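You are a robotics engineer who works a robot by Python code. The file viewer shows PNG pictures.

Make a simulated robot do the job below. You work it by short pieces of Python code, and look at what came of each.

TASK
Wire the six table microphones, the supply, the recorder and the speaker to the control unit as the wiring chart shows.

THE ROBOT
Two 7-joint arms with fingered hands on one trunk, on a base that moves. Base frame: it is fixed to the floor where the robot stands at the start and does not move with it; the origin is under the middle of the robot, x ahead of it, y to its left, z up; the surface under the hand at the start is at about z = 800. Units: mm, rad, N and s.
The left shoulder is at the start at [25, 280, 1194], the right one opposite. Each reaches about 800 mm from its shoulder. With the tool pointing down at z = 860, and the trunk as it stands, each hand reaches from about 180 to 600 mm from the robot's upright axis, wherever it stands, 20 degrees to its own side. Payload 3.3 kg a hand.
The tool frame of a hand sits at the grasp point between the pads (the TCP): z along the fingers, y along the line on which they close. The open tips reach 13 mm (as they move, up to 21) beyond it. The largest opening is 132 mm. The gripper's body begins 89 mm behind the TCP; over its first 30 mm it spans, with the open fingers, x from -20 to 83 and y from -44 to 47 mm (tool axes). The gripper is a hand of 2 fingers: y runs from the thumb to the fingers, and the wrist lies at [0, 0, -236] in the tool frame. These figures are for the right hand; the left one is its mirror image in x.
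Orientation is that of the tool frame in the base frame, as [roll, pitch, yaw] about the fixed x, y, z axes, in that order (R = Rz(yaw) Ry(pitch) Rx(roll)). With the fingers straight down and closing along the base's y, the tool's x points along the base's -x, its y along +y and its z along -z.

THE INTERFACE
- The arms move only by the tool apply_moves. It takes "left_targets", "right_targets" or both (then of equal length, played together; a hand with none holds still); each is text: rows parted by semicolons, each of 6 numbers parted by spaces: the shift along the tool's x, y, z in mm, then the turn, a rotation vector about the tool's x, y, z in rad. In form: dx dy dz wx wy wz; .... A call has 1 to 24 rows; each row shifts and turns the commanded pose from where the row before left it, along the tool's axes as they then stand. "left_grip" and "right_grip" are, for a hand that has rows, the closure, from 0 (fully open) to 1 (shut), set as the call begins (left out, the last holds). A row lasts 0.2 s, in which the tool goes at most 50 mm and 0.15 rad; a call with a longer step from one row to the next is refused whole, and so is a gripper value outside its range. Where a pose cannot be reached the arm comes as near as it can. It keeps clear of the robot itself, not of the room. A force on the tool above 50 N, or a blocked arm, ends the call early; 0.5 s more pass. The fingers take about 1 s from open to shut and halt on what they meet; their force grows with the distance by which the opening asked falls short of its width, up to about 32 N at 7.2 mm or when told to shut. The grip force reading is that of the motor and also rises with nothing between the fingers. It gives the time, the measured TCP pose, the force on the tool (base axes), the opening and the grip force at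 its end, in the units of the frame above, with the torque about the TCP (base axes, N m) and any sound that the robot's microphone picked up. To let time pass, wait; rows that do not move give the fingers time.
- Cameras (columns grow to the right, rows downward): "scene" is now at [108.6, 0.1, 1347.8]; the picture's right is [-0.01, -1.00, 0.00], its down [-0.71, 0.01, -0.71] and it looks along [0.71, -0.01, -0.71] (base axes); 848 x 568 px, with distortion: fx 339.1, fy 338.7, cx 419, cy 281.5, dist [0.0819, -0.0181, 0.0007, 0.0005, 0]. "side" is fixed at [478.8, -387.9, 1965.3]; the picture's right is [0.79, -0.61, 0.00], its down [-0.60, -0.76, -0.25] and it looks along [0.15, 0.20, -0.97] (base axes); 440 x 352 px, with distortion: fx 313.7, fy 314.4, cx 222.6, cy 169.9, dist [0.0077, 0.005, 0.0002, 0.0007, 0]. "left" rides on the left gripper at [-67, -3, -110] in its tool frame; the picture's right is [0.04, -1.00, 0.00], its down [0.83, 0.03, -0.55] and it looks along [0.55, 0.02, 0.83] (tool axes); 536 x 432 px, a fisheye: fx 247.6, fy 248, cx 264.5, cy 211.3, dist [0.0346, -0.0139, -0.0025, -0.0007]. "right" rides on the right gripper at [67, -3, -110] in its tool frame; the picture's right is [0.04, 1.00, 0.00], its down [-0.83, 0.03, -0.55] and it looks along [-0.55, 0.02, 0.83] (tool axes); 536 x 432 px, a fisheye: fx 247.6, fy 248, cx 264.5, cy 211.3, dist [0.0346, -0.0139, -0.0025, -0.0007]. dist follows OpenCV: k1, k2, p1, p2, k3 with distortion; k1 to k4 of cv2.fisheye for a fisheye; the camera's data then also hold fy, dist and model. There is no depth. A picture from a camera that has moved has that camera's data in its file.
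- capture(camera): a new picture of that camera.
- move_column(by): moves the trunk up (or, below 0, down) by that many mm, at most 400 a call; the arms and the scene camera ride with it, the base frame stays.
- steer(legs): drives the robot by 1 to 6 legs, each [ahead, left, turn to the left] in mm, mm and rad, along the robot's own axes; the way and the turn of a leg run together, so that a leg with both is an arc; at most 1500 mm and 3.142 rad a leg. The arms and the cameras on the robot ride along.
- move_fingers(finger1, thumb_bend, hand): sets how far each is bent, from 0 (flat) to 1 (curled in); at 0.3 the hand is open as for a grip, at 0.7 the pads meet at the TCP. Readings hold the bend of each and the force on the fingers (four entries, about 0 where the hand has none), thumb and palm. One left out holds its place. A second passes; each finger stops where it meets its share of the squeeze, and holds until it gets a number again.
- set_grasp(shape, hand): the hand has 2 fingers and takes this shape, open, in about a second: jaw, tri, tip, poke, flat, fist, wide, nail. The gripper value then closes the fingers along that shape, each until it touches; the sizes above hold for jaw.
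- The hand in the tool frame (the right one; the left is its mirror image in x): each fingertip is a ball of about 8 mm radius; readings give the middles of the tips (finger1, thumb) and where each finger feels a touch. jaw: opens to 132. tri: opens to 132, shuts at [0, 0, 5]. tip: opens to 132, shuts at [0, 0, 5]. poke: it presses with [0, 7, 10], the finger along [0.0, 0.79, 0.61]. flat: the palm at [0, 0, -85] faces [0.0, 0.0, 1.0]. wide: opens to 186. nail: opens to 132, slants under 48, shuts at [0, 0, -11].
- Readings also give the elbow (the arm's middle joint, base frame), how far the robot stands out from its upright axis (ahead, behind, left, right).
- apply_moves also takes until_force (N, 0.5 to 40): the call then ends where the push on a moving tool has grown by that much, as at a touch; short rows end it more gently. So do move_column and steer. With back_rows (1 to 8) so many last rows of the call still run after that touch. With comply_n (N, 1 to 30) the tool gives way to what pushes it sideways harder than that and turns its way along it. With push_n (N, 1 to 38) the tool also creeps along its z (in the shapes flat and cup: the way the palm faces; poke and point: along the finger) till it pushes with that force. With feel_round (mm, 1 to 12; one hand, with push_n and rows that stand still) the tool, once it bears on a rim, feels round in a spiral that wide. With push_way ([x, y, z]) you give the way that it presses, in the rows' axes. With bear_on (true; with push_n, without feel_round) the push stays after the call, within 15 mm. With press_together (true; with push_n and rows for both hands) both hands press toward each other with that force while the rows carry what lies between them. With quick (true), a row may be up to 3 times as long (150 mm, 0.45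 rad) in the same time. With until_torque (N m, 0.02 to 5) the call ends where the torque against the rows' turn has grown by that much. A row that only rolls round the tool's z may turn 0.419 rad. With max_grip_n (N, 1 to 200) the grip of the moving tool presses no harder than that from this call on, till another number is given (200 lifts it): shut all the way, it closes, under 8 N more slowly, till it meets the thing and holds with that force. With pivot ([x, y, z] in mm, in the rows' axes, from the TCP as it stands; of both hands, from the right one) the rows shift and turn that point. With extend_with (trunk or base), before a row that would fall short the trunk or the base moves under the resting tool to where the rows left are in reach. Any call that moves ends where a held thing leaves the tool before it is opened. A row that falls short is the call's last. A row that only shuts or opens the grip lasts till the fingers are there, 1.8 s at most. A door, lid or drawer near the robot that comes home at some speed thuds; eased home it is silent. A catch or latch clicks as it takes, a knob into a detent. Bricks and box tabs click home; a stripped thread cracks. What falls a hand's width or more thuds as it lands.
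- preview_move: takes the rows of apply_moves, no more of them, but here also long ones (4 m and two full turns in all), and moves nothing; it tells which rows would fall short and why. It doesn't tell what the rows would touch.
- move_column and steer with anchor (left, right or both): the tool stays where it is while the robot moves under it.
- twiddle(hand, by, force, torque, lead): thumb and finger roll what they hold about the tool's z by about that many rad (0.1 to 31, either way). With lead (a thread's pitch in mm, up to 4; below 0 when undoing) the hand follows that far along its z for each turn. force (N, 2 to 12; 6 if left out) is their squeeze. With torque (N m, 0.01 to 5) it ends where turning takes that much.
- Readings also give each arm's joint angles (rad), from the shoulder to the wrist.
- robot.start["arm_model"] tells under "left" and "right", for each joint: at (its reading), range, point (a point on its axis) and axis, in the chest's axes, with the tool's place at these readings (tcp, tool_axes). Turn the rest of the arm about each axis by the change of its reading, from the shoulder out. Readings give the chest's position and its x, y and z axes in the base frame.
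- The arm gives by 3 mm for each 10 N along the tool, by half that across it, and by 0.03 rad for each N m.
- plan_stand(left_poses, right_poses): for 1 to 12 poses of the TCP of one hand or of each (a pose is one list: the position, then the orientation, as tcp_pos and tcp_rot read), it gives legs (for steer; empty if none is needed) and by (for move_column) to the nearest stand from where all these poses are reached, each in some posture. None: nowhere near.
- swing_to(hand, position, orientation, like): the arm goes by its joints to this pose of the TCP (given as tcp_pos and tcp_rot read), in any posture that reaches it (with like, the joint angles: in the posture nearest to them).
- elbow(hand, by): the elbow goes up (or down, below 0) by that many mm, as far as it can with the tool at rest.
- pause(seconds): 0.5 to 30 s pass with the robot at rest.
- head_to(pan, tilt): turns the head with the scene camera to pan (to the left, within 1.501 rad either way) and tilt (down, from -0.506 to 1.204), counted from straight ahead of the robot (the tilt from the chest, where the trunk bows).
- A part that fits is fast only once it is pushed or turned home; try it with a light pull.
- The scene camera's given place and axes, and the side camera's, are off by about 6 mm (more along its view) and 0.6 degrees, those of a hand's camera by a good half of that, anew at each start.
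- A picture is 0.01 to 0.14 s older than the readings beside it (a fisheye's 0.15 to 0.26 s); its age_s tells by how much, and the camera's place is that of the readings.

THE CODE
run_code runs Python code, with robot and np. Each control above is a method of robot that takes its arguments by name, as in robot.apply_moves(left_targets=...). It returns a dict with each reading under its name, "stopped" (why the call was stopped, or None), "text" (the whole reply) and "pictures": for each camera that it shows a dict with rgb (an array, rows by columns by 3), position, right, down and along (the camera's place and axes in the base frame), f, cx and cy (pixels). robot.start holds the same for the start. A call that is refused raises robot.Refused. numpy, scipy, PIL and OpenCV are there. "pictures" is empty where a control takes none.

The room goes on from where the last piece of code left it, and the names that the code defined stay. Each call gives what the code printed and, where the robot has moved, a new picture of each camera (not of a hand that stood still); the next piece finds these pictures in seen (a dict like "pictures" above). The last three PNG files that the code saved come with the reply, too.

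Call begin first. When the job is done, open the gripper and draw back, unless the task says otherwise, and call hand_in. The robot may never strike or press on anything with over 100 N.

Request:
begin()

```text
The code runs in /workdir/runs/start0.
time_s: 0.0
left_tcp_pos: [341.3, 226.7, 1092.9]
left_tcp_rot: [-3.141, -0.001, 3.141]
left_contact_force: [0.4, 0.0, 0.3]
left_moment: [-0.01, 0.01, 0.03]
left_opening: 131.9
left_gripper_force: 0.0
left_shape: jaw
left_bend: [0.3, 0.3]
left_finger forces: [0.0, 0.0, 0.0, 0.0, 0.0, 0.0]
left_fingertips: [[0.7, 73.8, 5.0], [0.4, -74.4, 5.7]]
left_joint angles: [2.416, 0.515, -1.862, 1.929, -1.461, 0.702, -1.794]
left_elbow: [213.5, 402.6, 1382.4]
right_tcp_pos: [397.7, -96.3, 1157.8]
right_tcp_rot: [-3.141, -0.001, -3.141]
right_contact_force: [0.5, -0.5, 0.3]
right_moment: [-0.02, 0.01, 0.0]
right_opening: 131.9
right_gripper_force: 0.0
right_shape: jaw
right_bend: [0.3, 0.3]
right_finger forces: [0.0, 0.0, 0.0, 0.0, 0.1, 0.0]
right_fingertips: [[0.5, 74.0, 5.2], [-0.3, -73.7, 4.7]]
right_joint angles: [2.519, -0.138, -2.161, 1.126, -1.466, 1.108, 1.026]
right_elbow: [206.6, -218.6, 1413.4]
trunk travel left (down, up): [-475.0, 286.0]
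robot x, y, heading: [-4.2, -0.1, -0.001]
stands out: [446.0, 280.0, 466.0, 338.0]
chest position: [10.3, 0.9, 1193.4]
chest axes: [[0.9996, 0.0, -0.0294], [0.0, 1.0, -0.001], [0.0294, 0.001, 0.9996]]
head pan, tilt: [-0.014, 0.782]
at 0 s; pictures: scene, right, left, side
```

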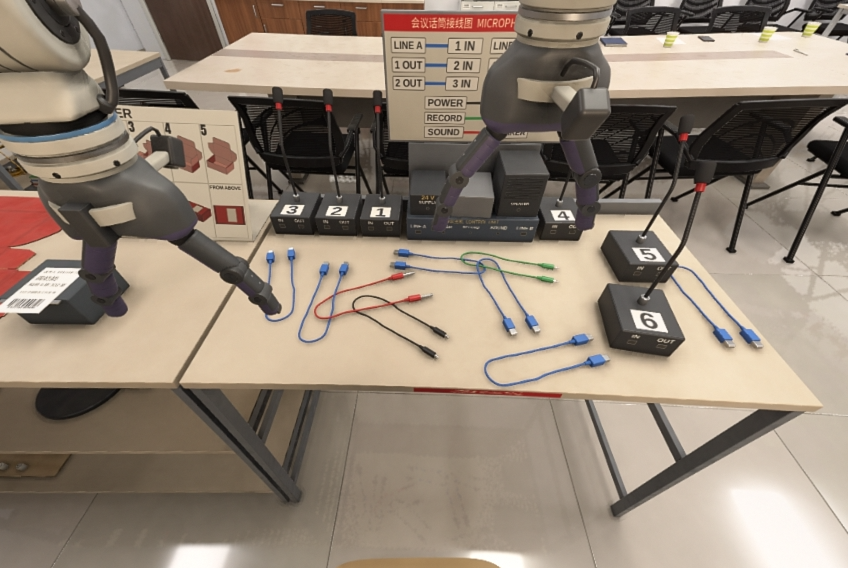

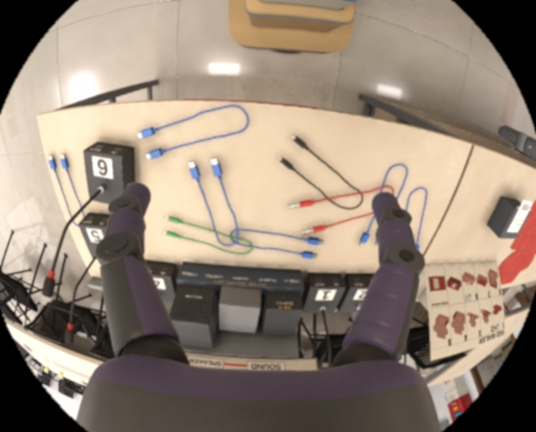

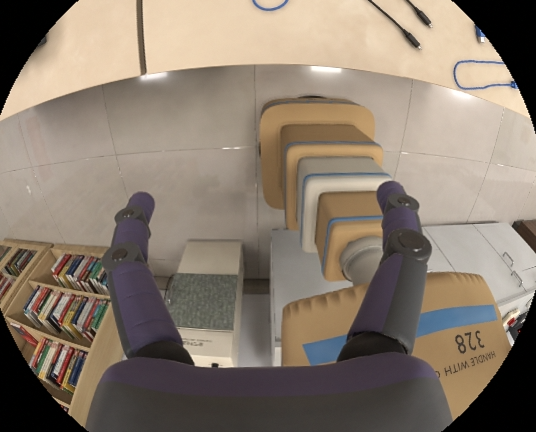

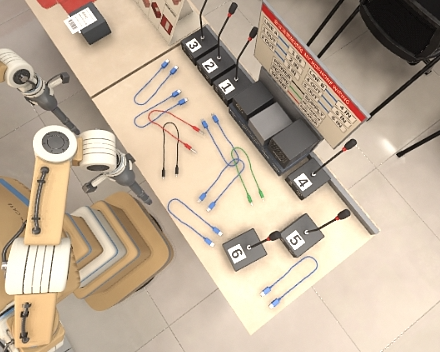

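```python
import json, time
print(robot.start.keys())
for k,v in robot.start.items():
    if k not in ('pictures','text'): print(k, v)
for c,p in robot.start['pictures'].items():
    print(c,{k:(v if k!='rgb' else v.shape) for k,v in p.items()})
print([m for m in dir(robot) if not m.startswith('_')])
from PIL import Image
im=Image.fromarray(robot.start['pictures']['scene']['rgb'])
im.crop((240,0,700,260)).resize((1610,910),Image.LANCZOS).save('a.png')
im.crop((240,200,800,420)).resize((1680,660),Image.LANCZOS).save('b.png')
```

```text
dict_keys(['stopped', 'text', 'time_s', 'left_tcp_pos', 'left_tcp_rot', 'left_contact_force', 'left_moment', 'left_opening', 'left_gripper_force', 'left_shape', 'left_bend', 'left_finger forces', 'left_fingertips', 'left_joint angles', 'left_elbow', 'right_tcp_pos', 'right_tcp_rot', 'right_contact_force', 'right_moment', 'right_opening', 'right_gripper_force', 'right_shape', 'right_bend', 'right_finger forces', 'right_fingertips', 'right_joint angles', 'right_elbow', 'trunk travel left (down, up)', 'robot x, y, heading', 'stands out', 'chest position', 'chest axes', 'head pan, tilt', 'pictures', 'arm_model'])
stopped None
time_s 0.0
left_tcp_pos [341.3, 226.7, 1092.9]
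left_tcp_rot [-3.141, -0.001, 3.141]
left_contact_force [0.4, 0.0, 0.3]
left_moment [-0.01, 0.01, 0.03]
left_opening 131.9
left_gripper_force 0.0
left_shape jaw
left_bend [0.3, 0.3]
left_finger forces [0.0, 0.0, 0.0, 0.0, 0.0, 0.0]
left_fingertips [[0.7, 73.8, 5.0], [0.4, -74.4, 5.7]]
left_joint angles [2.416, 0.515, -1.862, 1.929, -1.461, 0.702, -1.794]
left_elbow [213.5, 402.6, 1382.4]
right_tcp_pos [397.7, -96.3, 1157.8]
right_tcp_rot [-3.141, -0.001, -3.141]
right_contact_force [0.5, -0.5, 0.3]
right_moment [-0.02, 0.01, 0.0]
right_opening 131.9
right_gripper_force 0.0
right_shape jaw
right_bend [0.3, 0.3]
right_finger forces [0.0, 0.0, 0.0, 0.0, 0.1, 0.0]
right_fingertips [[0.5, 74.0, 5.2], [-0.3, -73.7, 4.7]]
right_joint angles [2.519, -0.138, -2.161, 1.126, -1.466, 1.108, 1.026]
right_elbow [206.6, -218.6, 1413.4]
trunk travel left (down, up) [-475.0, 286.0]
robot x, y, heading [-4.2, -0.1, -0.001]
stands out [446.0, 280.0, 466.0, 338.0]
chest position [10.3, 0.9, 1193.4]
chest axes [[0.9996, 0.0, -0.0294], [0.0, 1.0, -0.001], [0.0294, 0.001, 0.9996]]
head pan, tilt [-0.014, 0.782]
arm_model {'left': {'at': [2.41484, 0.5147, -1.86192, 1.92841, -1.45997, 0.7011, -1.79402], 'range': [[-1.15192, 2.96706], [-0.40143, 2.56563], [-2.56563, 2.56563], [0.03491, 2.51327], [-1.46608, 1.46608], [-2.00713, 2.00713], [-3.00197, 3.00197]], 'point': [[15.7, 213.0, 1.1], [15.7, 279.1, 1.1], [66.1, 322.0, 58.2], [198.4, 398.6, 195.9], [276.7, 214.6, 199.8], [323.0, 224.8, 147.2], [324.7, 224.8, 92.2]], 'axis': [[0.0, -1.0, -0.001], [-0.7497, -0.0007, 0.6617], [-0.576, -0.4916, -0.6531], [0.6247, 0.2505, -0.7396], [-0.7241, -0.1685, -0.6688], [-0.2213, 0.9752, -0.0061], [-0.032, -0.001, 0.9995]], 'slides': [False, False, False, False, False, False, False], 'tcp': [330.5, 225.0, -89.1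], 'tool_axes': [[-0.9995, 0.0, -0.032], [0.0, 1.0, 0.001], [0.032, 0.001, -0.9995]]}, 'right': {'at': [2.51886, -0.13718, -2.15984, 1.12644, -1.46555, 1.10811, 1.02695], 'range': [[-1.15192, 2.96706], [-0.40143, 2.56563], [-2.56563, 2.56563], [0.03491, 2.51327], [-1.46608, 1.46608], [-2.00713, 2.00713], [-3.00197, 3.00197]], 'point': [[15.7, -215.3, 0.7], [15.8, -281.4, 0.6], [66.0, -269.5, 71.1], [194.1, -218.4, 223.8], [322.1, -66.1, 244.1], [377.3, -98.8, 214.2], [379.1, -98.8, 159.3]], 'axis': [[0.0, -1.0, -0.001], [0.8143, 0.0006, -0.5804], [0.575, 0.136, 0.8068], [-0.7212, 0.55, 0.4213], [0.353, -0.2315, 0.9065], [0.517, 0.8558, 0.0172], [0.0322, 0.0006, -0.9995]], 'slides': [False, False, False, False, False, False, False], 'tcp': [385.0, -98.7, -22.0], 'tool_axes': [[-0.9995, -0.0002, -0.0322], [-0.0002, 1.0, 0.0006], [0.0322, 0.0006, -0.9995]]}}
scene {'position': array([1.0860e+02, 1.0000e-01, 1.3478e+03]), 'right': array([-0.0137, -0.9999,  0.001 ]), 'down': array([-0.707 ,  0.009 , -0.7071]), 'along': array([ 0.7071, -0.0104, -0.7071]), 'f': 339.1, 'cx': 419.0, 'cy': 281.5, 'fy': 338.7, 'dist': array([ 0.0819, -0.0181,  0.0007,  0.0005,  0.    ]), 'model': 'radial', 'age_s': 0.048, 'rgb': (568, 848, 3)}
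right {'position': array([ 332. ,  -98.7, 1267.4]), 'right': array([-0.0412,  0.9992, -0.0014]), 'down': array([0.8332, 0.035 , 0.5519]), 'along': array([ 0.5515,  0.0216, -0.8339]), 'f': 247.6, 'cx': 264.5, 'cy': 211.3, 'fy': 248.0, 'dist': array([ 0.0346, -0.0139, -0.0025, -0.0007]), 'model': 'fisheye', 'age_s': 0.25, 'rgb': (432, 536, 3)}
left {'position': array([ 409.9,  224.6, 1201.1]), 'right': array([-0.0414, -0.9992,  0.0024]), 'down': array([-0.8316,  0.0357,  0.5542]), 'along': array([-0.5538,  0.0209, -0.8324]), 'f': 247.6, 'cx': 264.5, 'cy': 211.3, 'fy': 248.0, 'dist': array([ 0.0346, -0.0139, -0.0025, -0.0007]), 'model': 'fisheye', 'age_s': 0.218, 'rgb': (432, 536, 3)}
side {'position': array([ 478.8, -387.9, 1965.3]), 'right': array([ 0.7886, -0.6149,  0.    ]), 'down': array([-0.5952, -0.7633, -0.2511]), 'along': array([ 0.1544,  0.1981, -0.9679]), 'f': 313.7, 'cx': 222.6, 'cy': 169.9, 'fy': 314.4, 'dist': array([0.0077, 0.005 , 0.0002, 0.0007, 0.    ]), 'model': 'radial', 'age_s': 0.03, 'rgb': (352, 440, 3)}
['Refused', 'start']
at 0 s; pictures: a.png, b.png
```

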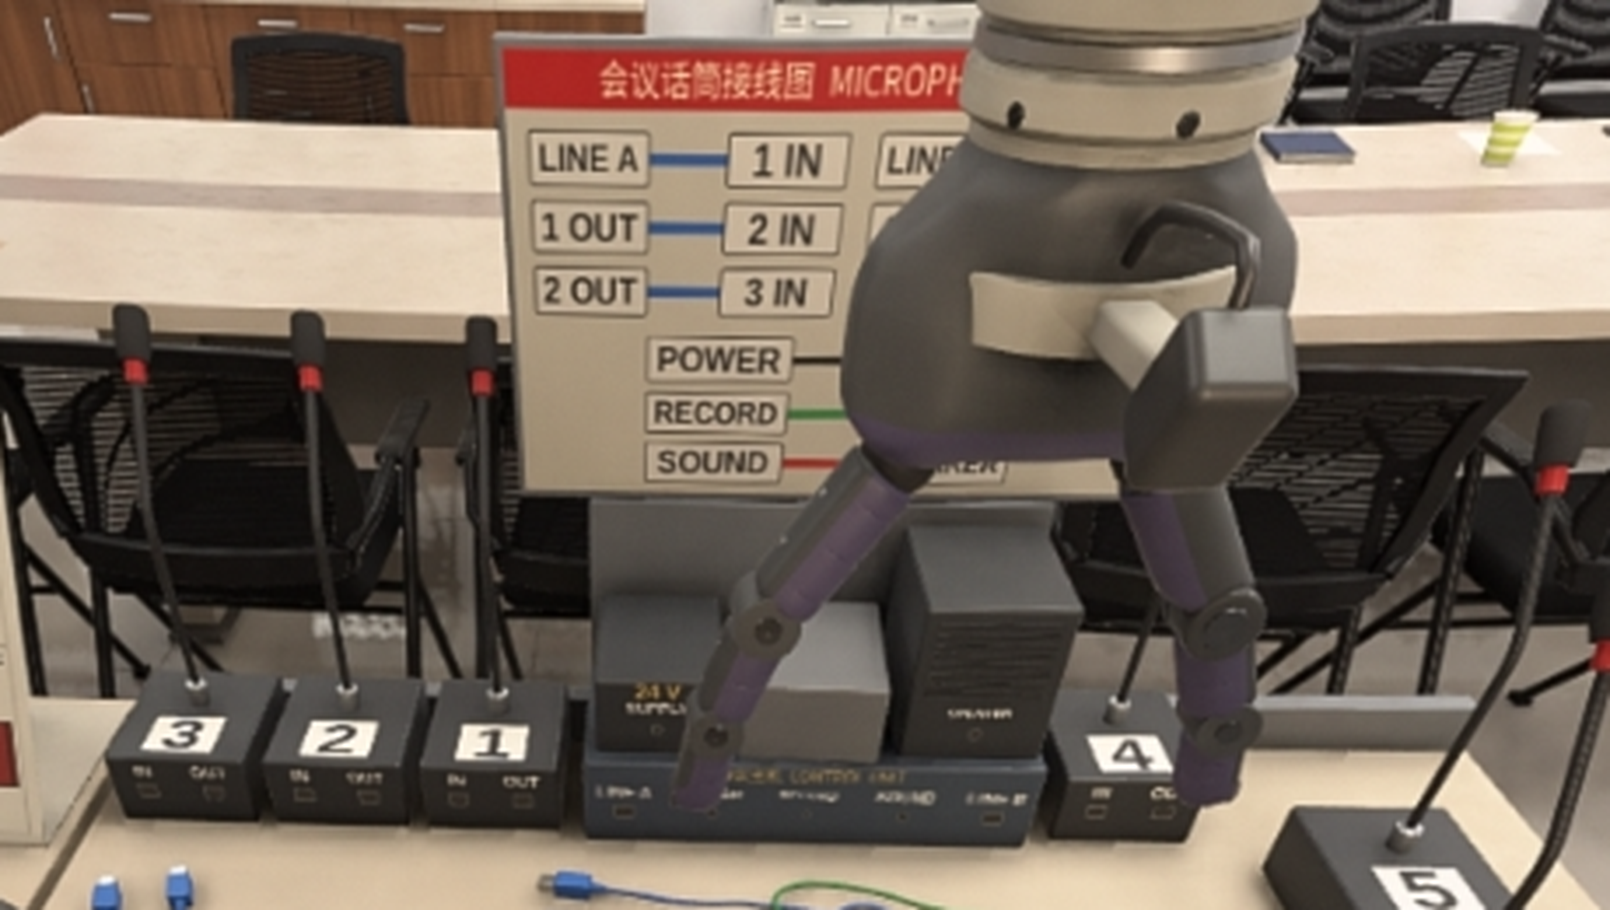

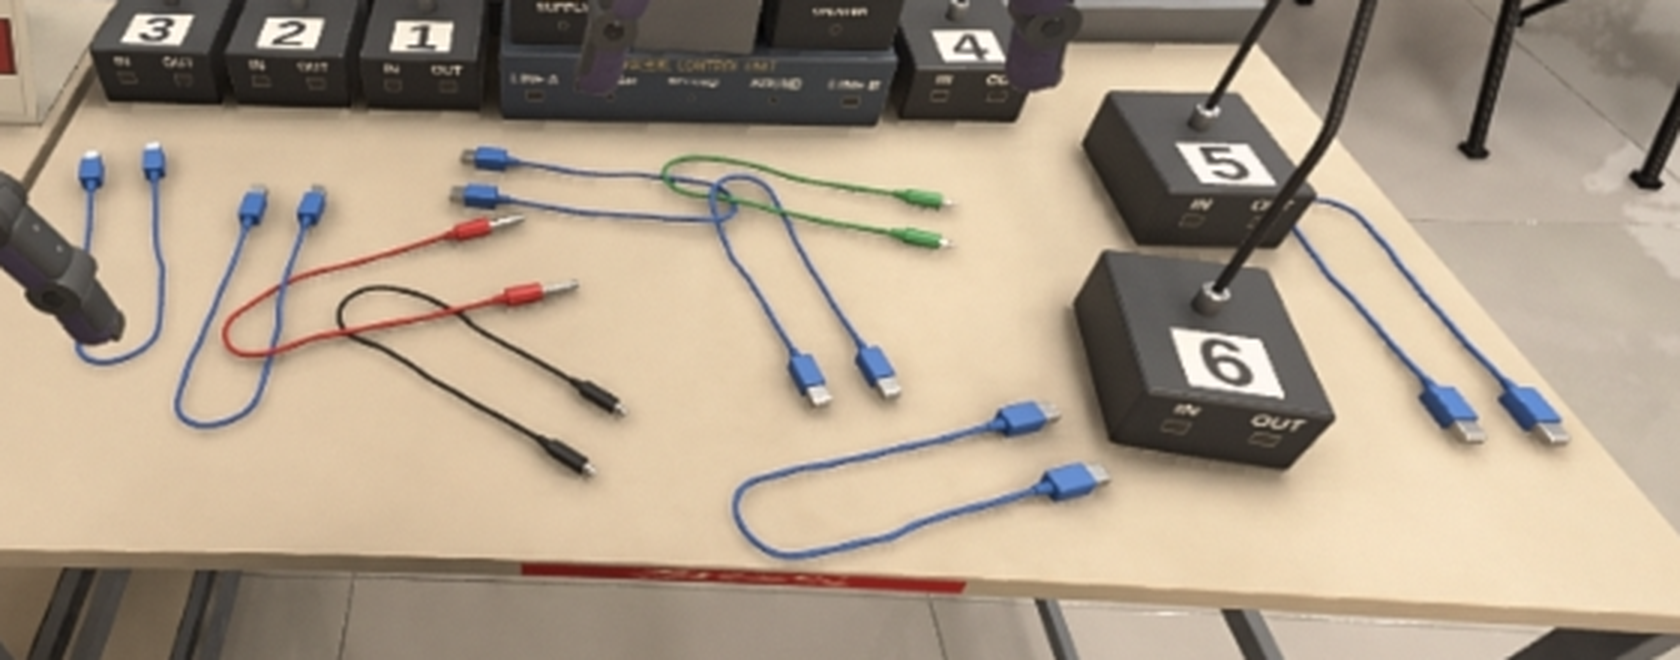

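```python
lib = r'''
import numpy as np, cv2, time
from PIL import Image, ImageDraw
from scipy.spatial.transform import Rotation as Rot
np.set_printoptions(precision=2, suppress=True, linewidth=160)
def A(*a): return np.array(a,float)
def unit(v): v=np.array(v,float); return v/np.linalg.norm(v)
def rpy2R(r): return Rot.from_euler('xyz',r).as_matrix()
def R2rpy(R): return Rot.from_matrix(R).as_euler('xyz')
def Rz(a): return Rot.from_rotvec([0,0,a]).as_matrix()
def Ry(a): return Rot.from_rotvec([0,a,0]).as_matrix()
def Rx(a): return Rot.from_rotvec([a,0,0]).as_matrix()
rad=np.radians; deg=np.degrees
def camR(p): 
    M=np.stack([p['right'],p['down'],p['along']],1)
    u,s,vt=np.linalg.svd(M); return u@vt
def camK(p): return np.array([[p['f'],0,p['cx']],[0,p.get('fy',p['f']),p['cy']],[0,0,1.]])
def proj(p,X):
    X=np.atleast_2d(np.array(X,float)); Xc=(X-p['position'])@camR(p)
    if p['model']=='fisheye':
        r=np.hypot(Xc[:,0],Xc[:,1]); th=np.arctan2(r,Xc[:,2]); k=p['dist']
        td=th*(1+k[0]*th**2+k[1]*th**4+k[2]*th**6+k[3]*th**8)
        s=td/np.maximum(r,1e-9)
        uv=np.stack([p['f']*s*Xc[:,0]+p['cx'],p['fy']*s*Xc[:,1]+p['cy']],1)
    else:
        uv=cv2.projectPoints(Xc.reshape(-1,1,3),np.zeros(3),np.zeros(3),camK(p),np.array(p['dist'],float))[0].reshape(-1,2)
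    return uv
def ray(p,uv):
    uv=np.atleast_2d(np.array(uv,float))
    if p['model']=='fisheye':
        x=(uv[:,0]-p['cx'])/p['f']; y=(uv[:,1]-p['cy'])/p['fy']; td=np.hypot(x,y); k=p['dist']; th=td.copy()
        for i in range(12):
            f=th*(1+k[0]*th**2+k[1]*th**4+k[2]*th**6+k[3]*th**8)-td
            d=1+3*k[0]*th**2+5*k[1]*th**4+7*k[2]*th**6+9*k[3]*th**8
            th=th-f/d
        s=np.sin(th)/np.maximum(td,1e-9)
        d=np.stack([x*s,y*s,np.cos(th)],1)
    else:
        n=cv2.undistortPointsIter(uv.reshape(-1,1,2),camK(p),np.array(p['dist'],float),None,None,(3,40,1e-9)).reshape(-1,2)
        d=np.c_[n,np.ones(len(n))]; d/=np.linalg.norm(d,axis=1)[:,None]
    return d@camR(p).T
def onz(p,uv,z):
    d=ray(p,uv); t=(z-p['position'][2])/d[:,2]; X=p['position']+d*t[:,None]
    return X[0] if np.ndim(uv)==1 else X
def onplane(p,uv,P0,n):
    d=ray(p,uv); t=((np.array(P0)-p['position'])@n)/(d@n); X=p['position']+d*t[:,None]
    return X[0] if np.ndim(uv)==1 else X
def tri(obs):
    M=np.zeros((3,3)); b=np.zeros(3)
    for p,uv in obs:
        d=ray(p,uv)[0]; Q=np.eye(3)-np.outer(d,d); M+=Q; b+=Q@p['position']
    X=np.linalg.solve(M,b)
    return X,[np.round(proj(p,X)[0]-uv,1) for p,uv in obs]
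def crop(p,box,s,name,grid=0,gamma=1.0,marks=None):
    rgb=p['rgb'] if isinstance(p,dict) else p
    x0,y0,x1,y1=[int(v) for v in box]
    if gamma!=1: rgb=(255*(rgb/255.)**gamma).astype(np.uint8)
    im=Image.fromarray(rgb).crop((x0,y0,x1,y1)).resize((int((x1-x0)*s),int((y1-y0)*s)),Image.BICUBIC)
    d=ImageDraw.Draw(im)
    if grid:
        for x in range((x0//grid+1)*grid,x1,grid):
            X=(x-x0+.5)*s; d.line([X,0,X,8],fill=(255,255,0)); d.text((X+2,8),str(x),fill=(255,255,0))
            for y in range((y0//grid+1)*grid,y1,grid):
                Y=(y-y0+.5)*s; d.ellipse([X-1,Y-1,X+1,Y+1],fill=(255,0,255))
        for y in range((y0//grid+1)*grid,y1,grid):
            Y=(y-y0+.5)*s; d.line([0,Y,8,Y],fill=(255,255,0)); d.text((10,Y-5),str(y),fill=(255,255,0))
    if marks is not None:
        for u,v in np.atleast_2d(marks):
            X=(u-x0+.5)*s; Y=(v-y0+.5)*s; d.line([X-5,Y,X+5,Y],fill=(0,255,0)); d.line([X,Y-5,X,Y+5],fill=(0,255,0))
    if name: im.save(name)
    return im
def ortho(p,O,U,V,ur,vr,s,name=None,grid=10,gamma=1.0,marks=None):
    # picture of plane O+u*U+v*V ; u to the right from ur[0] to ur[1], v downward from vr[0] to vr[1]; s px/mm
    nu=int(abs(ur[1]-ur[0])*s); nv=int(abs(vr[1]-vr[0])*s)
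    su=np.sign(ur[1]-ur[0]); sv=np.sign(vr[1]-vr[0])
    u=ur[0]+su*(np.arange(nu)+.5)/s; v=vr[0]+sv*(np.arange(nv)+.5)/s
    uu,vv=np.meshgrid(u,v); X=np.array(O,float)+uu[...,None]*np.array(U,float)+vv[...,None]*np.array(V,float)
    uv=proj(p,X.reshape(-1,3)).reshape(nv,nu,2).astype(np.float32)
    rgb=p['rgb']
    if gamma!=1: rgb=(255*(rgb/255.)**gamma).astype(np.uint8)
    arr=cv2.remap(rgb,uv[...,0],uv[...,1],cv2.INTER_CUBIC)
    im=Image.fromarray(arr); d=ImageDraw.Draw(im)
    if grid:
        us=np.arange(np.ceil(min(ur)/grid)*grid,max(ur),grid); vs=np.arange(np.ceil(min(vr)/grid)*grid,max(vr),grid)
        for a in us:
            X=(a-ur[0])*su*s-.5; d.line([X,0,X,8],fill=(255,255,0)); d.text((X+2,8),'%g'%a,fill=(255,0,0))
            for b in vs:
                Y=(b-vr[0])*sv*s-.5; d.ellipse([X-1,Y-1,X+1,Y+1],fill=(255,0,255))
        for b in vs:
            Y=(b-vr[0])*sv*s-.5; d.line([0,Y,8,Y],fill=(255,255,0)); d.text((10,Y-5),'%g'%b,fill=(255,0,0))
    if marks is not None:
        for a,b in np.atleast_2d(marks):
            X=(a-ur[0])*su*s-.5; Y=(b-vr[0])*sv*s-.5; d.line([X-6,Y,X+6,Y],fill=(0,255,0)); d.line([X,Y-6,X,Y+6],fill=(0,255,0))
    if name: im.save(name)
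    im.arr=arr
    return im
def top(p,xr,yr,z,s,name=None,grid=20,**k):
    # right = -y, up = +x
    return ortho(p,[0,0,z],[0,1,0],[1,0,0],(max(yr),min(yr)),(max(xr),min(xr)),s,name,grid,**k)
def hcat(ims,name,vert=False):
    if vert:
        W=max(i.width for i in ims); H=sum(i.height+4 for i in ims); o=Image.new('RGB',(W,H)); y=0
        for i in ims: o.paste(i,(0,y)); y+=i.height+4
    else:
        W=sum(i.width+4 for i in ims); H=max(i.height for i in ims); o=Image.new('RGB',(W,H)); x=0
        for i in ims: o.paste(i,(x,0)); x+=i.width+4
    if name: o.save(name)
    return o
'''
open('lib.py','w').write(lib); exec(lib)
S={'r':robot.start}
CMD={}
def upd(r):
    if 'right_tcp_pos' in r or 'left_tcp_pos' in r:
        d=dict(S['r']); d.update(r); S['r']=d
    return r
def pose(h):
    r=S['r']; return np.array(r[h+'_tcp_pos'],float), rpy2R(r[h+'_tcp_rot'])
def rows_between(p0,R0,p1,R1,step=40,astep=0.12,n=None):
    rv=Rot.from_matrix(R0.T@R1).as_rotvec()
    if n is None: n=int(max(1,np.ceil(np.linalg.norm(p1-p0)/step),np.ceil(np.linalg.norm(rv)/astep)))
    rows=[]; R=R0
    for i in range(n):
        rows.append(np.r_[R.T@(p1-p0)/n, rv/n]); R=R@Rot.from_rotvec(rv/n).as_matrix()
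    return rows
def fmt(rows): return '; '.join(' '.join('%.3f'%v for v in r[:3])+' '+' '.join('%.5f'%v for v in r[3:]) for r in rows)
p,R=pose('right')
rows=rows_between(p,R,A(300,-260,1150),R)
r=robot.preview_move(right_targets=fmt(rows)); print(r['text'])
r=upd(robot.apply_moves(right_targets=fmt(rows))); print(r['text'])
crop(r['pictures']['scene'],(360,0,620,260),5,'a.png')
```

```text
every row is in reach
right fingertips at the last pose, as now bent (base frame): [[298.0, -187.0, 1145.0], [298.0, -335.0, 1145.0]]
time_s: 2.2
left_tcp_pos: [341.0, 225.2, 1092.0]
left_tcp_rot: [-3.141, -0.001, 3.141]
left_contact_force: [0.5, 0.3, 0.1]
left_moment: [0.0, 0.04, 0.0]
left_opening: 131.9
left_gripper_force: 0.0
left_shape: jaw
left_bend: [0.3, 0.3]
left_finger forces: [0.1, 0.1, 0.0, 0.1, 0.0, 0.1]
left_fingertips: [[0.7, 73.8, 5.0], [0.4, -74.4, 5.7]]
left_joint angles: [2.414, 0.515, -1.862, 1.925, -1.461, 0.702, -1.798]
left_elbow: [213.5, 402.6, 1382.4]
right_tcp_pos: [299.7, -257.8, 1149.4]
right_tcp_rot: [-3.141, -0.002, -3.141]
right_contact_force: [0.2, 0.1, -0.1]
right_moment: [0.07, 0.02, -0.02]
right_opening: 131.9
right_gripper_force: 0.1
right_shape: jaw
right_bend: [0.3, 0.3]
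right_finger forces: [0.1, 0.1, 0.0, 0.1, 0.0, 0.1]
right_fingertips: [[0.5, 74.0, 5.2], [-0.3, -73.7, 4.7]]
right_joint angles: [2.801, 0.543, -2.126, 2.005, -1.332, 0.956, 1.285]
right_elbow: [132.6, -409.7, 1433.3]
right joints allow a turn about the tool's z of: [1.745, -4.363]
trunk travel left (down, up): [-475.0, 286.0]
robot x, y, heading: [-4.2, -0.1, -0.001]
stands out: [433.0, 280.0, 464.0, 480.0]
chest position: [10.2, -0.6, 1194.3]
chest axes: [[0.9996, 0.0, -0.029], [0.0, 1.0, 0.0001], [0.029, -0.0001, 0.9996]]
head pan, tilt: [-0.014, 0.782]
Traceback (most recent call last):
  File "code2", line 132, in <module>
    crop(r['pictures']['scene'],(360,0,620,260),5,'a.png')
         ~~~~~~~~~~~~~^^^^^^^^^
KeyError: 'scene'
at 2 s; pictures: scene, right, side
```

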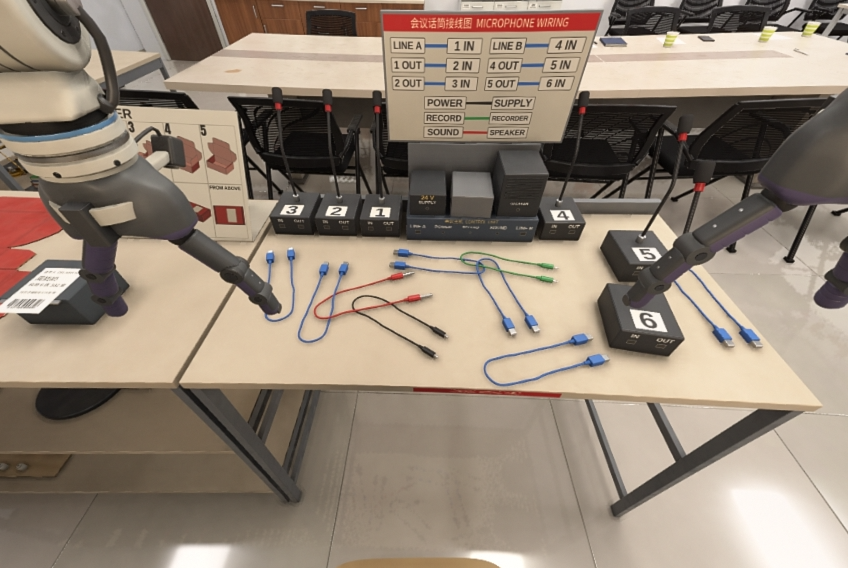

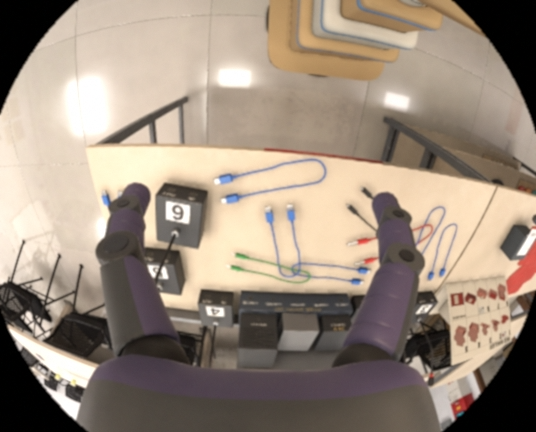

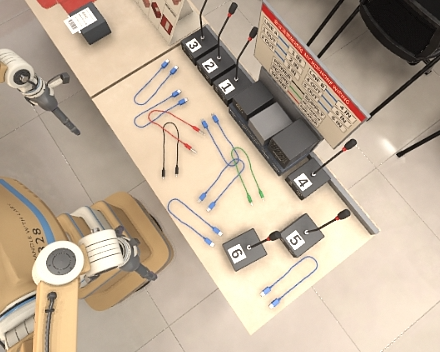

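```python
P0={c:seen[c] for c in seen}
print(seen.keys())
sc=seen['scene']; sd=seen['side']; rt=seen['right']; rt0=robot.start['pictures']['right']
crop(sc,(360,0,620,260),4,'a.png',gamma=0.7)
# table height by triangulation
print(tri([(sc,(821,407)),(sd,(250,334)),(rt,(85,146)),(rt0,(37,115))]))
print(tri([(sc,(179,384)),(sd,(91,96)),(rt0,(474,144))]))
print(tri([(sc,(597,361)),(sd,(207,241)),(rt0,(146,133)),(rt,(224,179))]))
top(sc,(300,950),(-560,460),800,1.6,'b.png',grid=50)
top(sd,(300,950),(-560,460),800,1.6,'c.png',grid=50)
```

```text
dict_keys(['scene', 'right', 'left', 'side'])
(array([ 381.59, -663.33,  787.26]), [array([ 2. , -4.7]), array([-0.1,  2. ]), array([ 2.3, -0.4]), array([ 1.4, -1.2])])
(array([428.24, 429.56, 783.31]), [array([-7.1, -1.9]), array([0.4, 1.9]), array([-1.8,  0.5])])
(array([ 455.41, -330.3 ,  803.29]), [array([-0.3, -4.8]), array([0.7, 1.6]), array([ 1.8, -1.7]), array([ 1.6, -1.6])])
at 2 s; pictures: a.png, b.png, c.png
```

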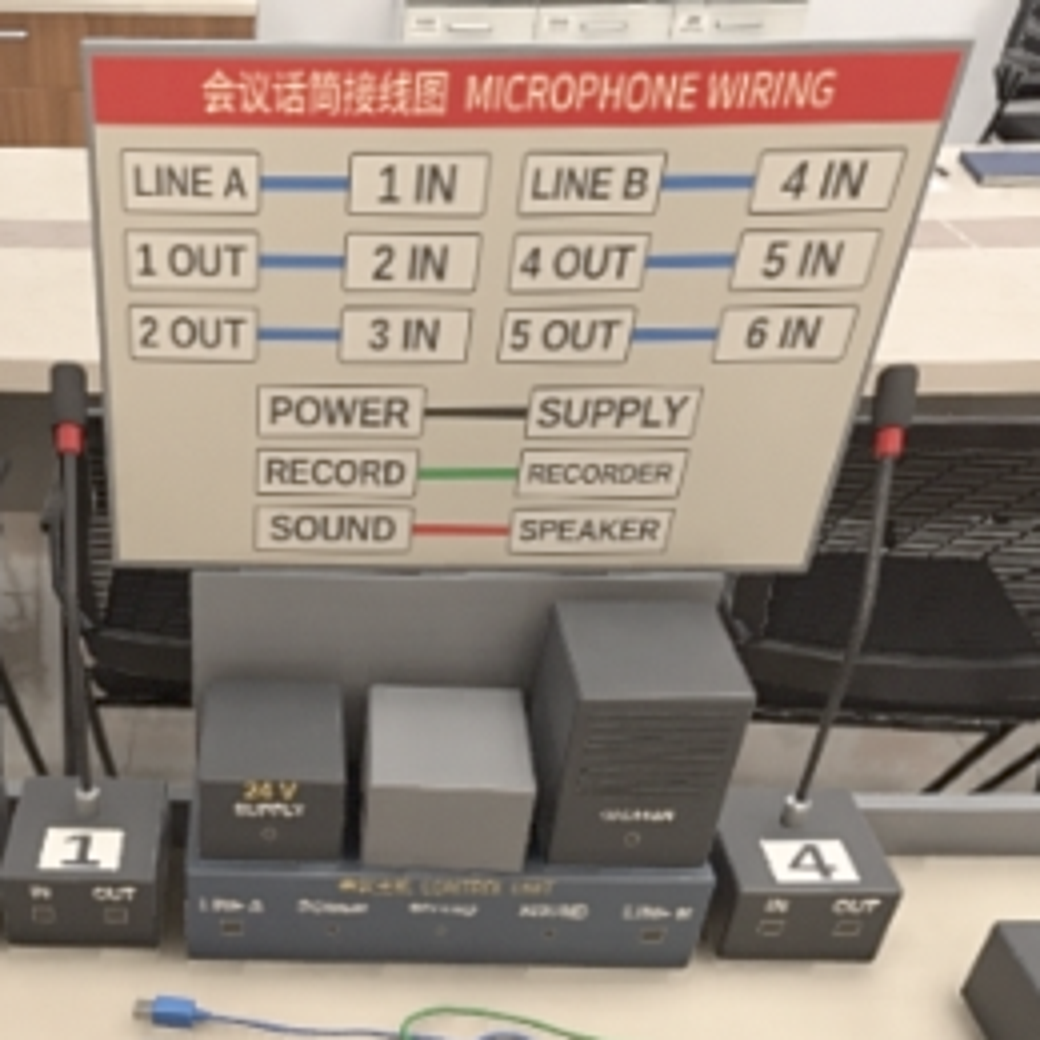

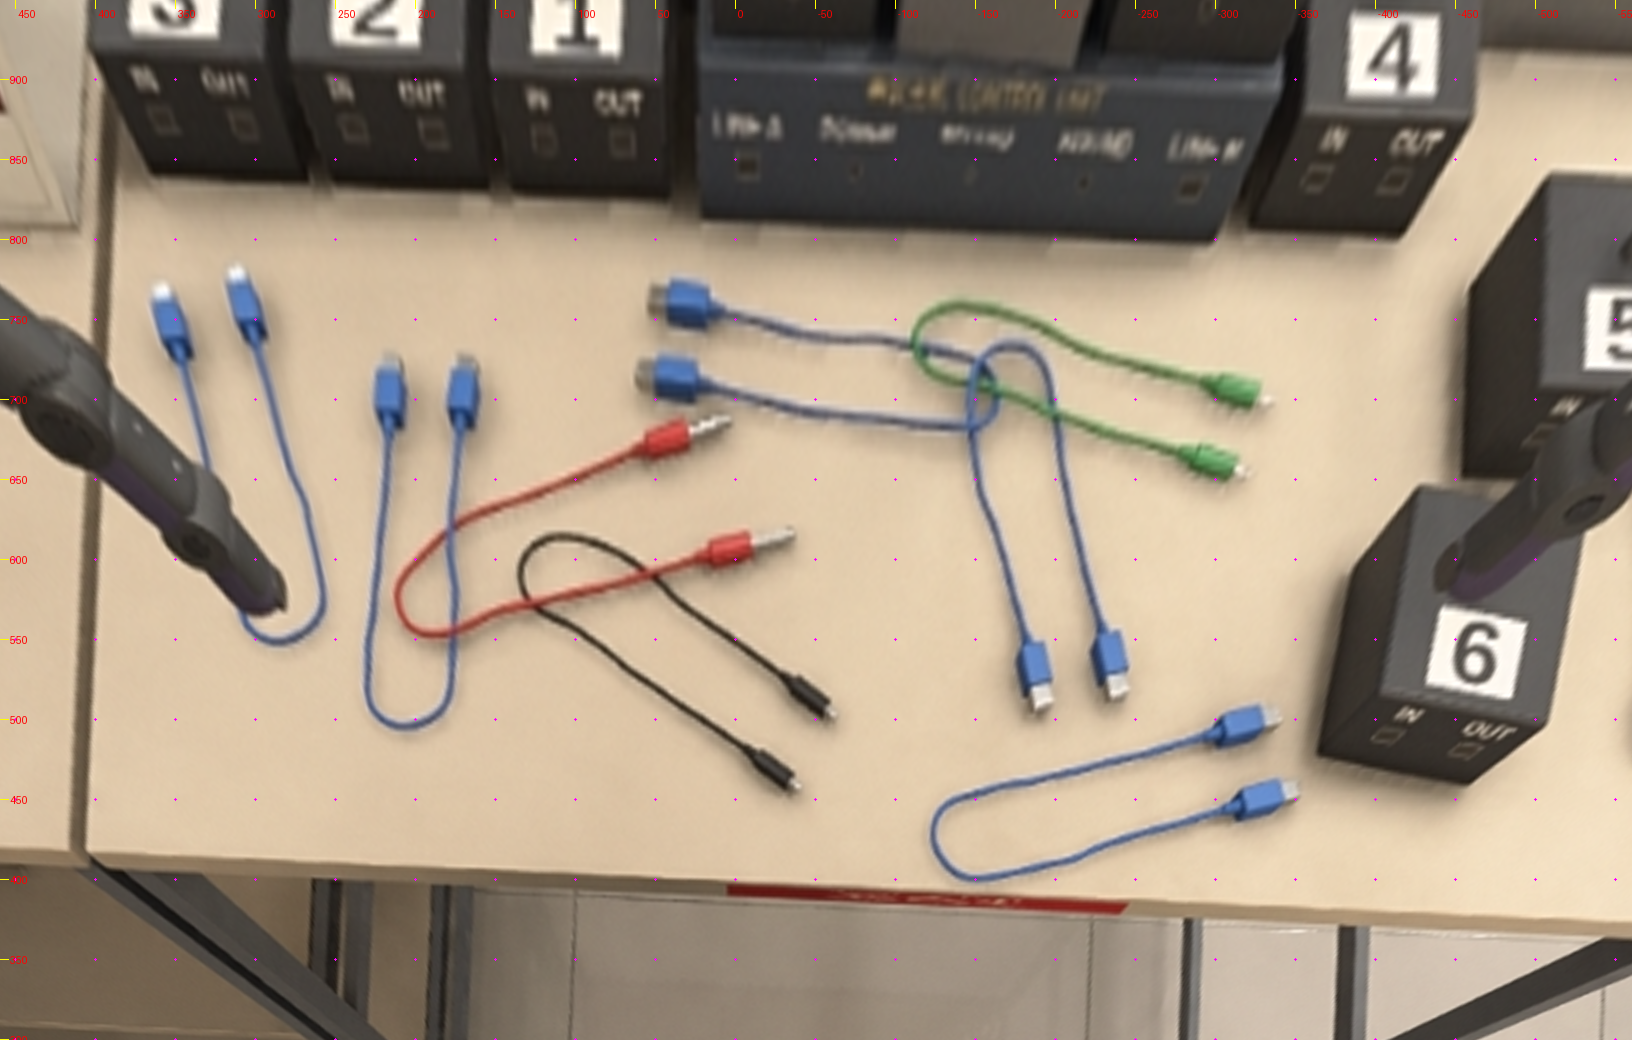

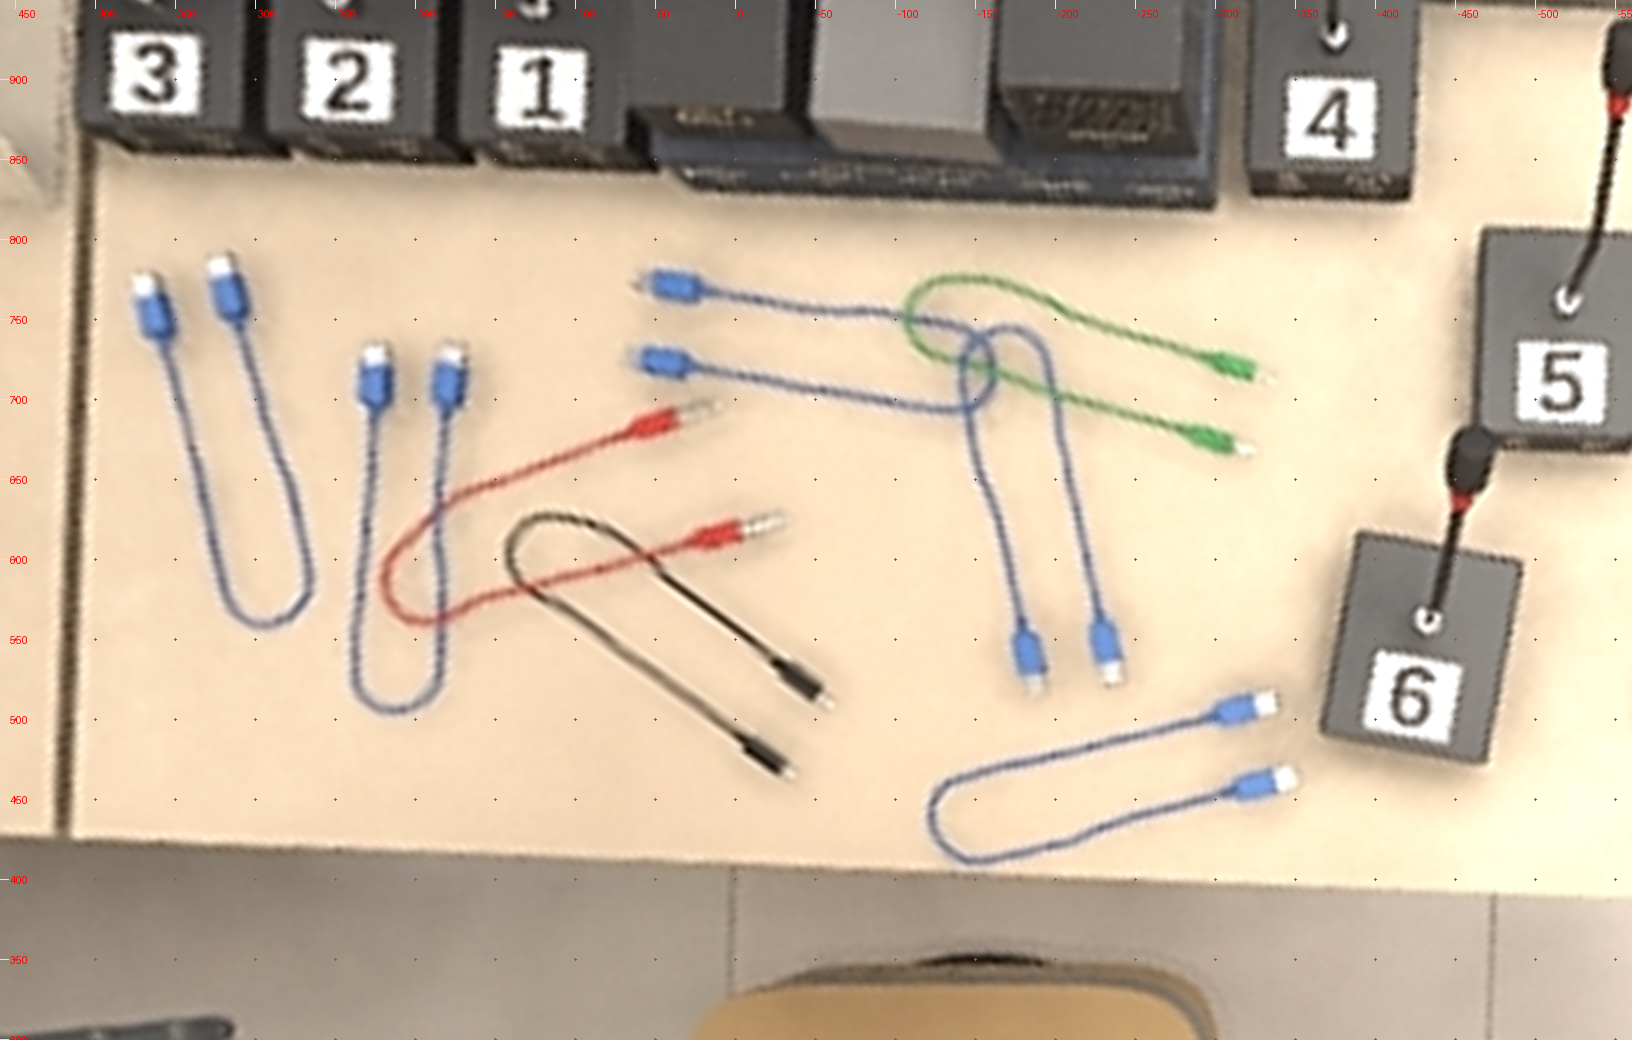

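```python
lib2 = r'''
LOG=[]
def brief(r,h=None):
    s='t=%.1f stop=%s'%(r.get('time_s',-1),r.get('stopped'))
    for hh in ([h] if h else ['left','right']):
        if hh+'_tcp_pos' in r:
            s+='\n %s p=%s rpy=%s F=%s M=%s open=%s gf=%s q=%s'%(hh,r[hh+'_tcp_pos'],r[hh+'_tcp_rot'],r[hh+'_contact_force'],r[hh+'_moment'],r[hh+'_opening'],r[hh+'_gripper_force'],r[hh+'_joint angles'])
    print(s); extra(r)
def extra(r):
    for l in r['text'].split('\n'):
        k=l.split(':')[0]
        if k.startswith('left_') or k.startswith('right_') or k in ('time_s','trunk travel left (down, up)','robot x, y, heading','stands out','chest position','chest axes','head pan, tilt') or 'joints allow' in k: continue
        if l.strip(): print('  >>',l)
def mv(h,rows,**k):
    kw={h+'_targets':fmt(rows)}
    if 'grip' in k: kw[h+'_grip']=k.pop('grip')
    r=upd(robot.apply_moves(**kw,**k)); return r
def goto(h,p=None,R=None,step=35,astep=0.11,fix=1,quiet=False,check=True,**k):
    p0,R0=pose(h)
    p=p0 if p is None else np.array(p,float); R=R0 if R is None else R
    rows=rows_between(p0,R0,p,R,step,astep)
    if check and len(rows)<=24 and (np.linalg.norm(p-p0)>15 or len(rows)>1):
        t=robot.preview_move(**{h+'_targets':fmt(rows)})['text']
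        if not t.startswith('every row is in reach'):
            print('PREVIEW:',t); raise RuntimeError('not in reach')
    for i in range(0,len(rows),24):
        r=mv(h,rows[i:i+24],**k)
        if r['stopped']:
            brief(r,h); return r
    for i in range(fix):
        p0,R0=pose(h); e=np.linalg.norm(p-p0); ea=Rot.from_matrix(R0.T@R).magnitude()
        if e>15 or ea>0.1:
            print('FAR OFF',e,ea); break
        if e>0.6 or ea>0.006: r=mv(h,rows_between(p0,R0,p,R))
    if not quiet: brief(r,h)
    return r
def cap(c):
    r=robot.capture(camera=c); p=dict(r['pictures'][c])
    if c in ('left','right'):
        p['tcp'],p['R']=pose(c); p['hand']=c
    p['base']=S['r']['robot x, y, heading']; p['cam']=c
    LOG.append(p); p['id']=len(LOG)-1
    return p
RD=np.diag([-1.,1,-1])
def ori(h,yaw,tilt,roll=0):
    # camera behind; yaw (deg) = way in which the hand faces; tilt (deg) = fingers lean forward from straight down
    B=RD if h=='right' else Rz(np.pi)@RD
    return Rz(rad(yaw))@Rx(rad(roll))@Ry(-rad(tilt))@B
'''
open('lib2.py','w').write(lib2); exec(lib2)
print(ori('right',0,30))
r=goto('right',A(370,-330,900),ori('right',0,10))
p=cap('right')
print({k:v for k,v in p.items() if k!='rgb'})
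crop(p,(0,0,536,432),3,'a.png')
```

```text
[[-0.87  0.    0.5 ]
 [ 0.    1.    0.  ]
 [-0.5   0.   -0.87]]
t=5.4 stop=None
 right p=[368.4, -330.9, 899.0] rpy=[-3.137, 0.175, 3.135] F=[1.1, -0.4, -0.2] M=[-0.01, -0.02, -0.06] open=131.9 gf=0.1 q=[2.056, 0.883, -2.171, 2.149, -1.162, -0.054, 1.208]
{'position': array([ 284.1, -332.9,  995.4]), 'right': array([-0.03,  1.  , -0.01]), 'down': array([0.72, 0.03, 0.69]), 'along': array([ 0.69,  0.01, -0.73]), 'f': 247.6, 'cx': 264.5, 'cy': 211.3, 'fy': 248.0, 'dist': array([ 0.03, -0.01, -0.  , -0.  ]), 'model': 'fisheye', 'age_s': 0.231, 'tcp': array([ 368.4, -330.9,  899. ]), 'R': array([[-0.98,  0.01,  0.17],
       [ 0.01,  1.  , -0.01],
       [-0.17, -0.  , -0.98]]), 'hand': 'right', 'base': [-4.2, -0.1, -0.001], 'cam': 'right', 'id': 0}
at 5 s; pictures: scene, right, side, a.png
```

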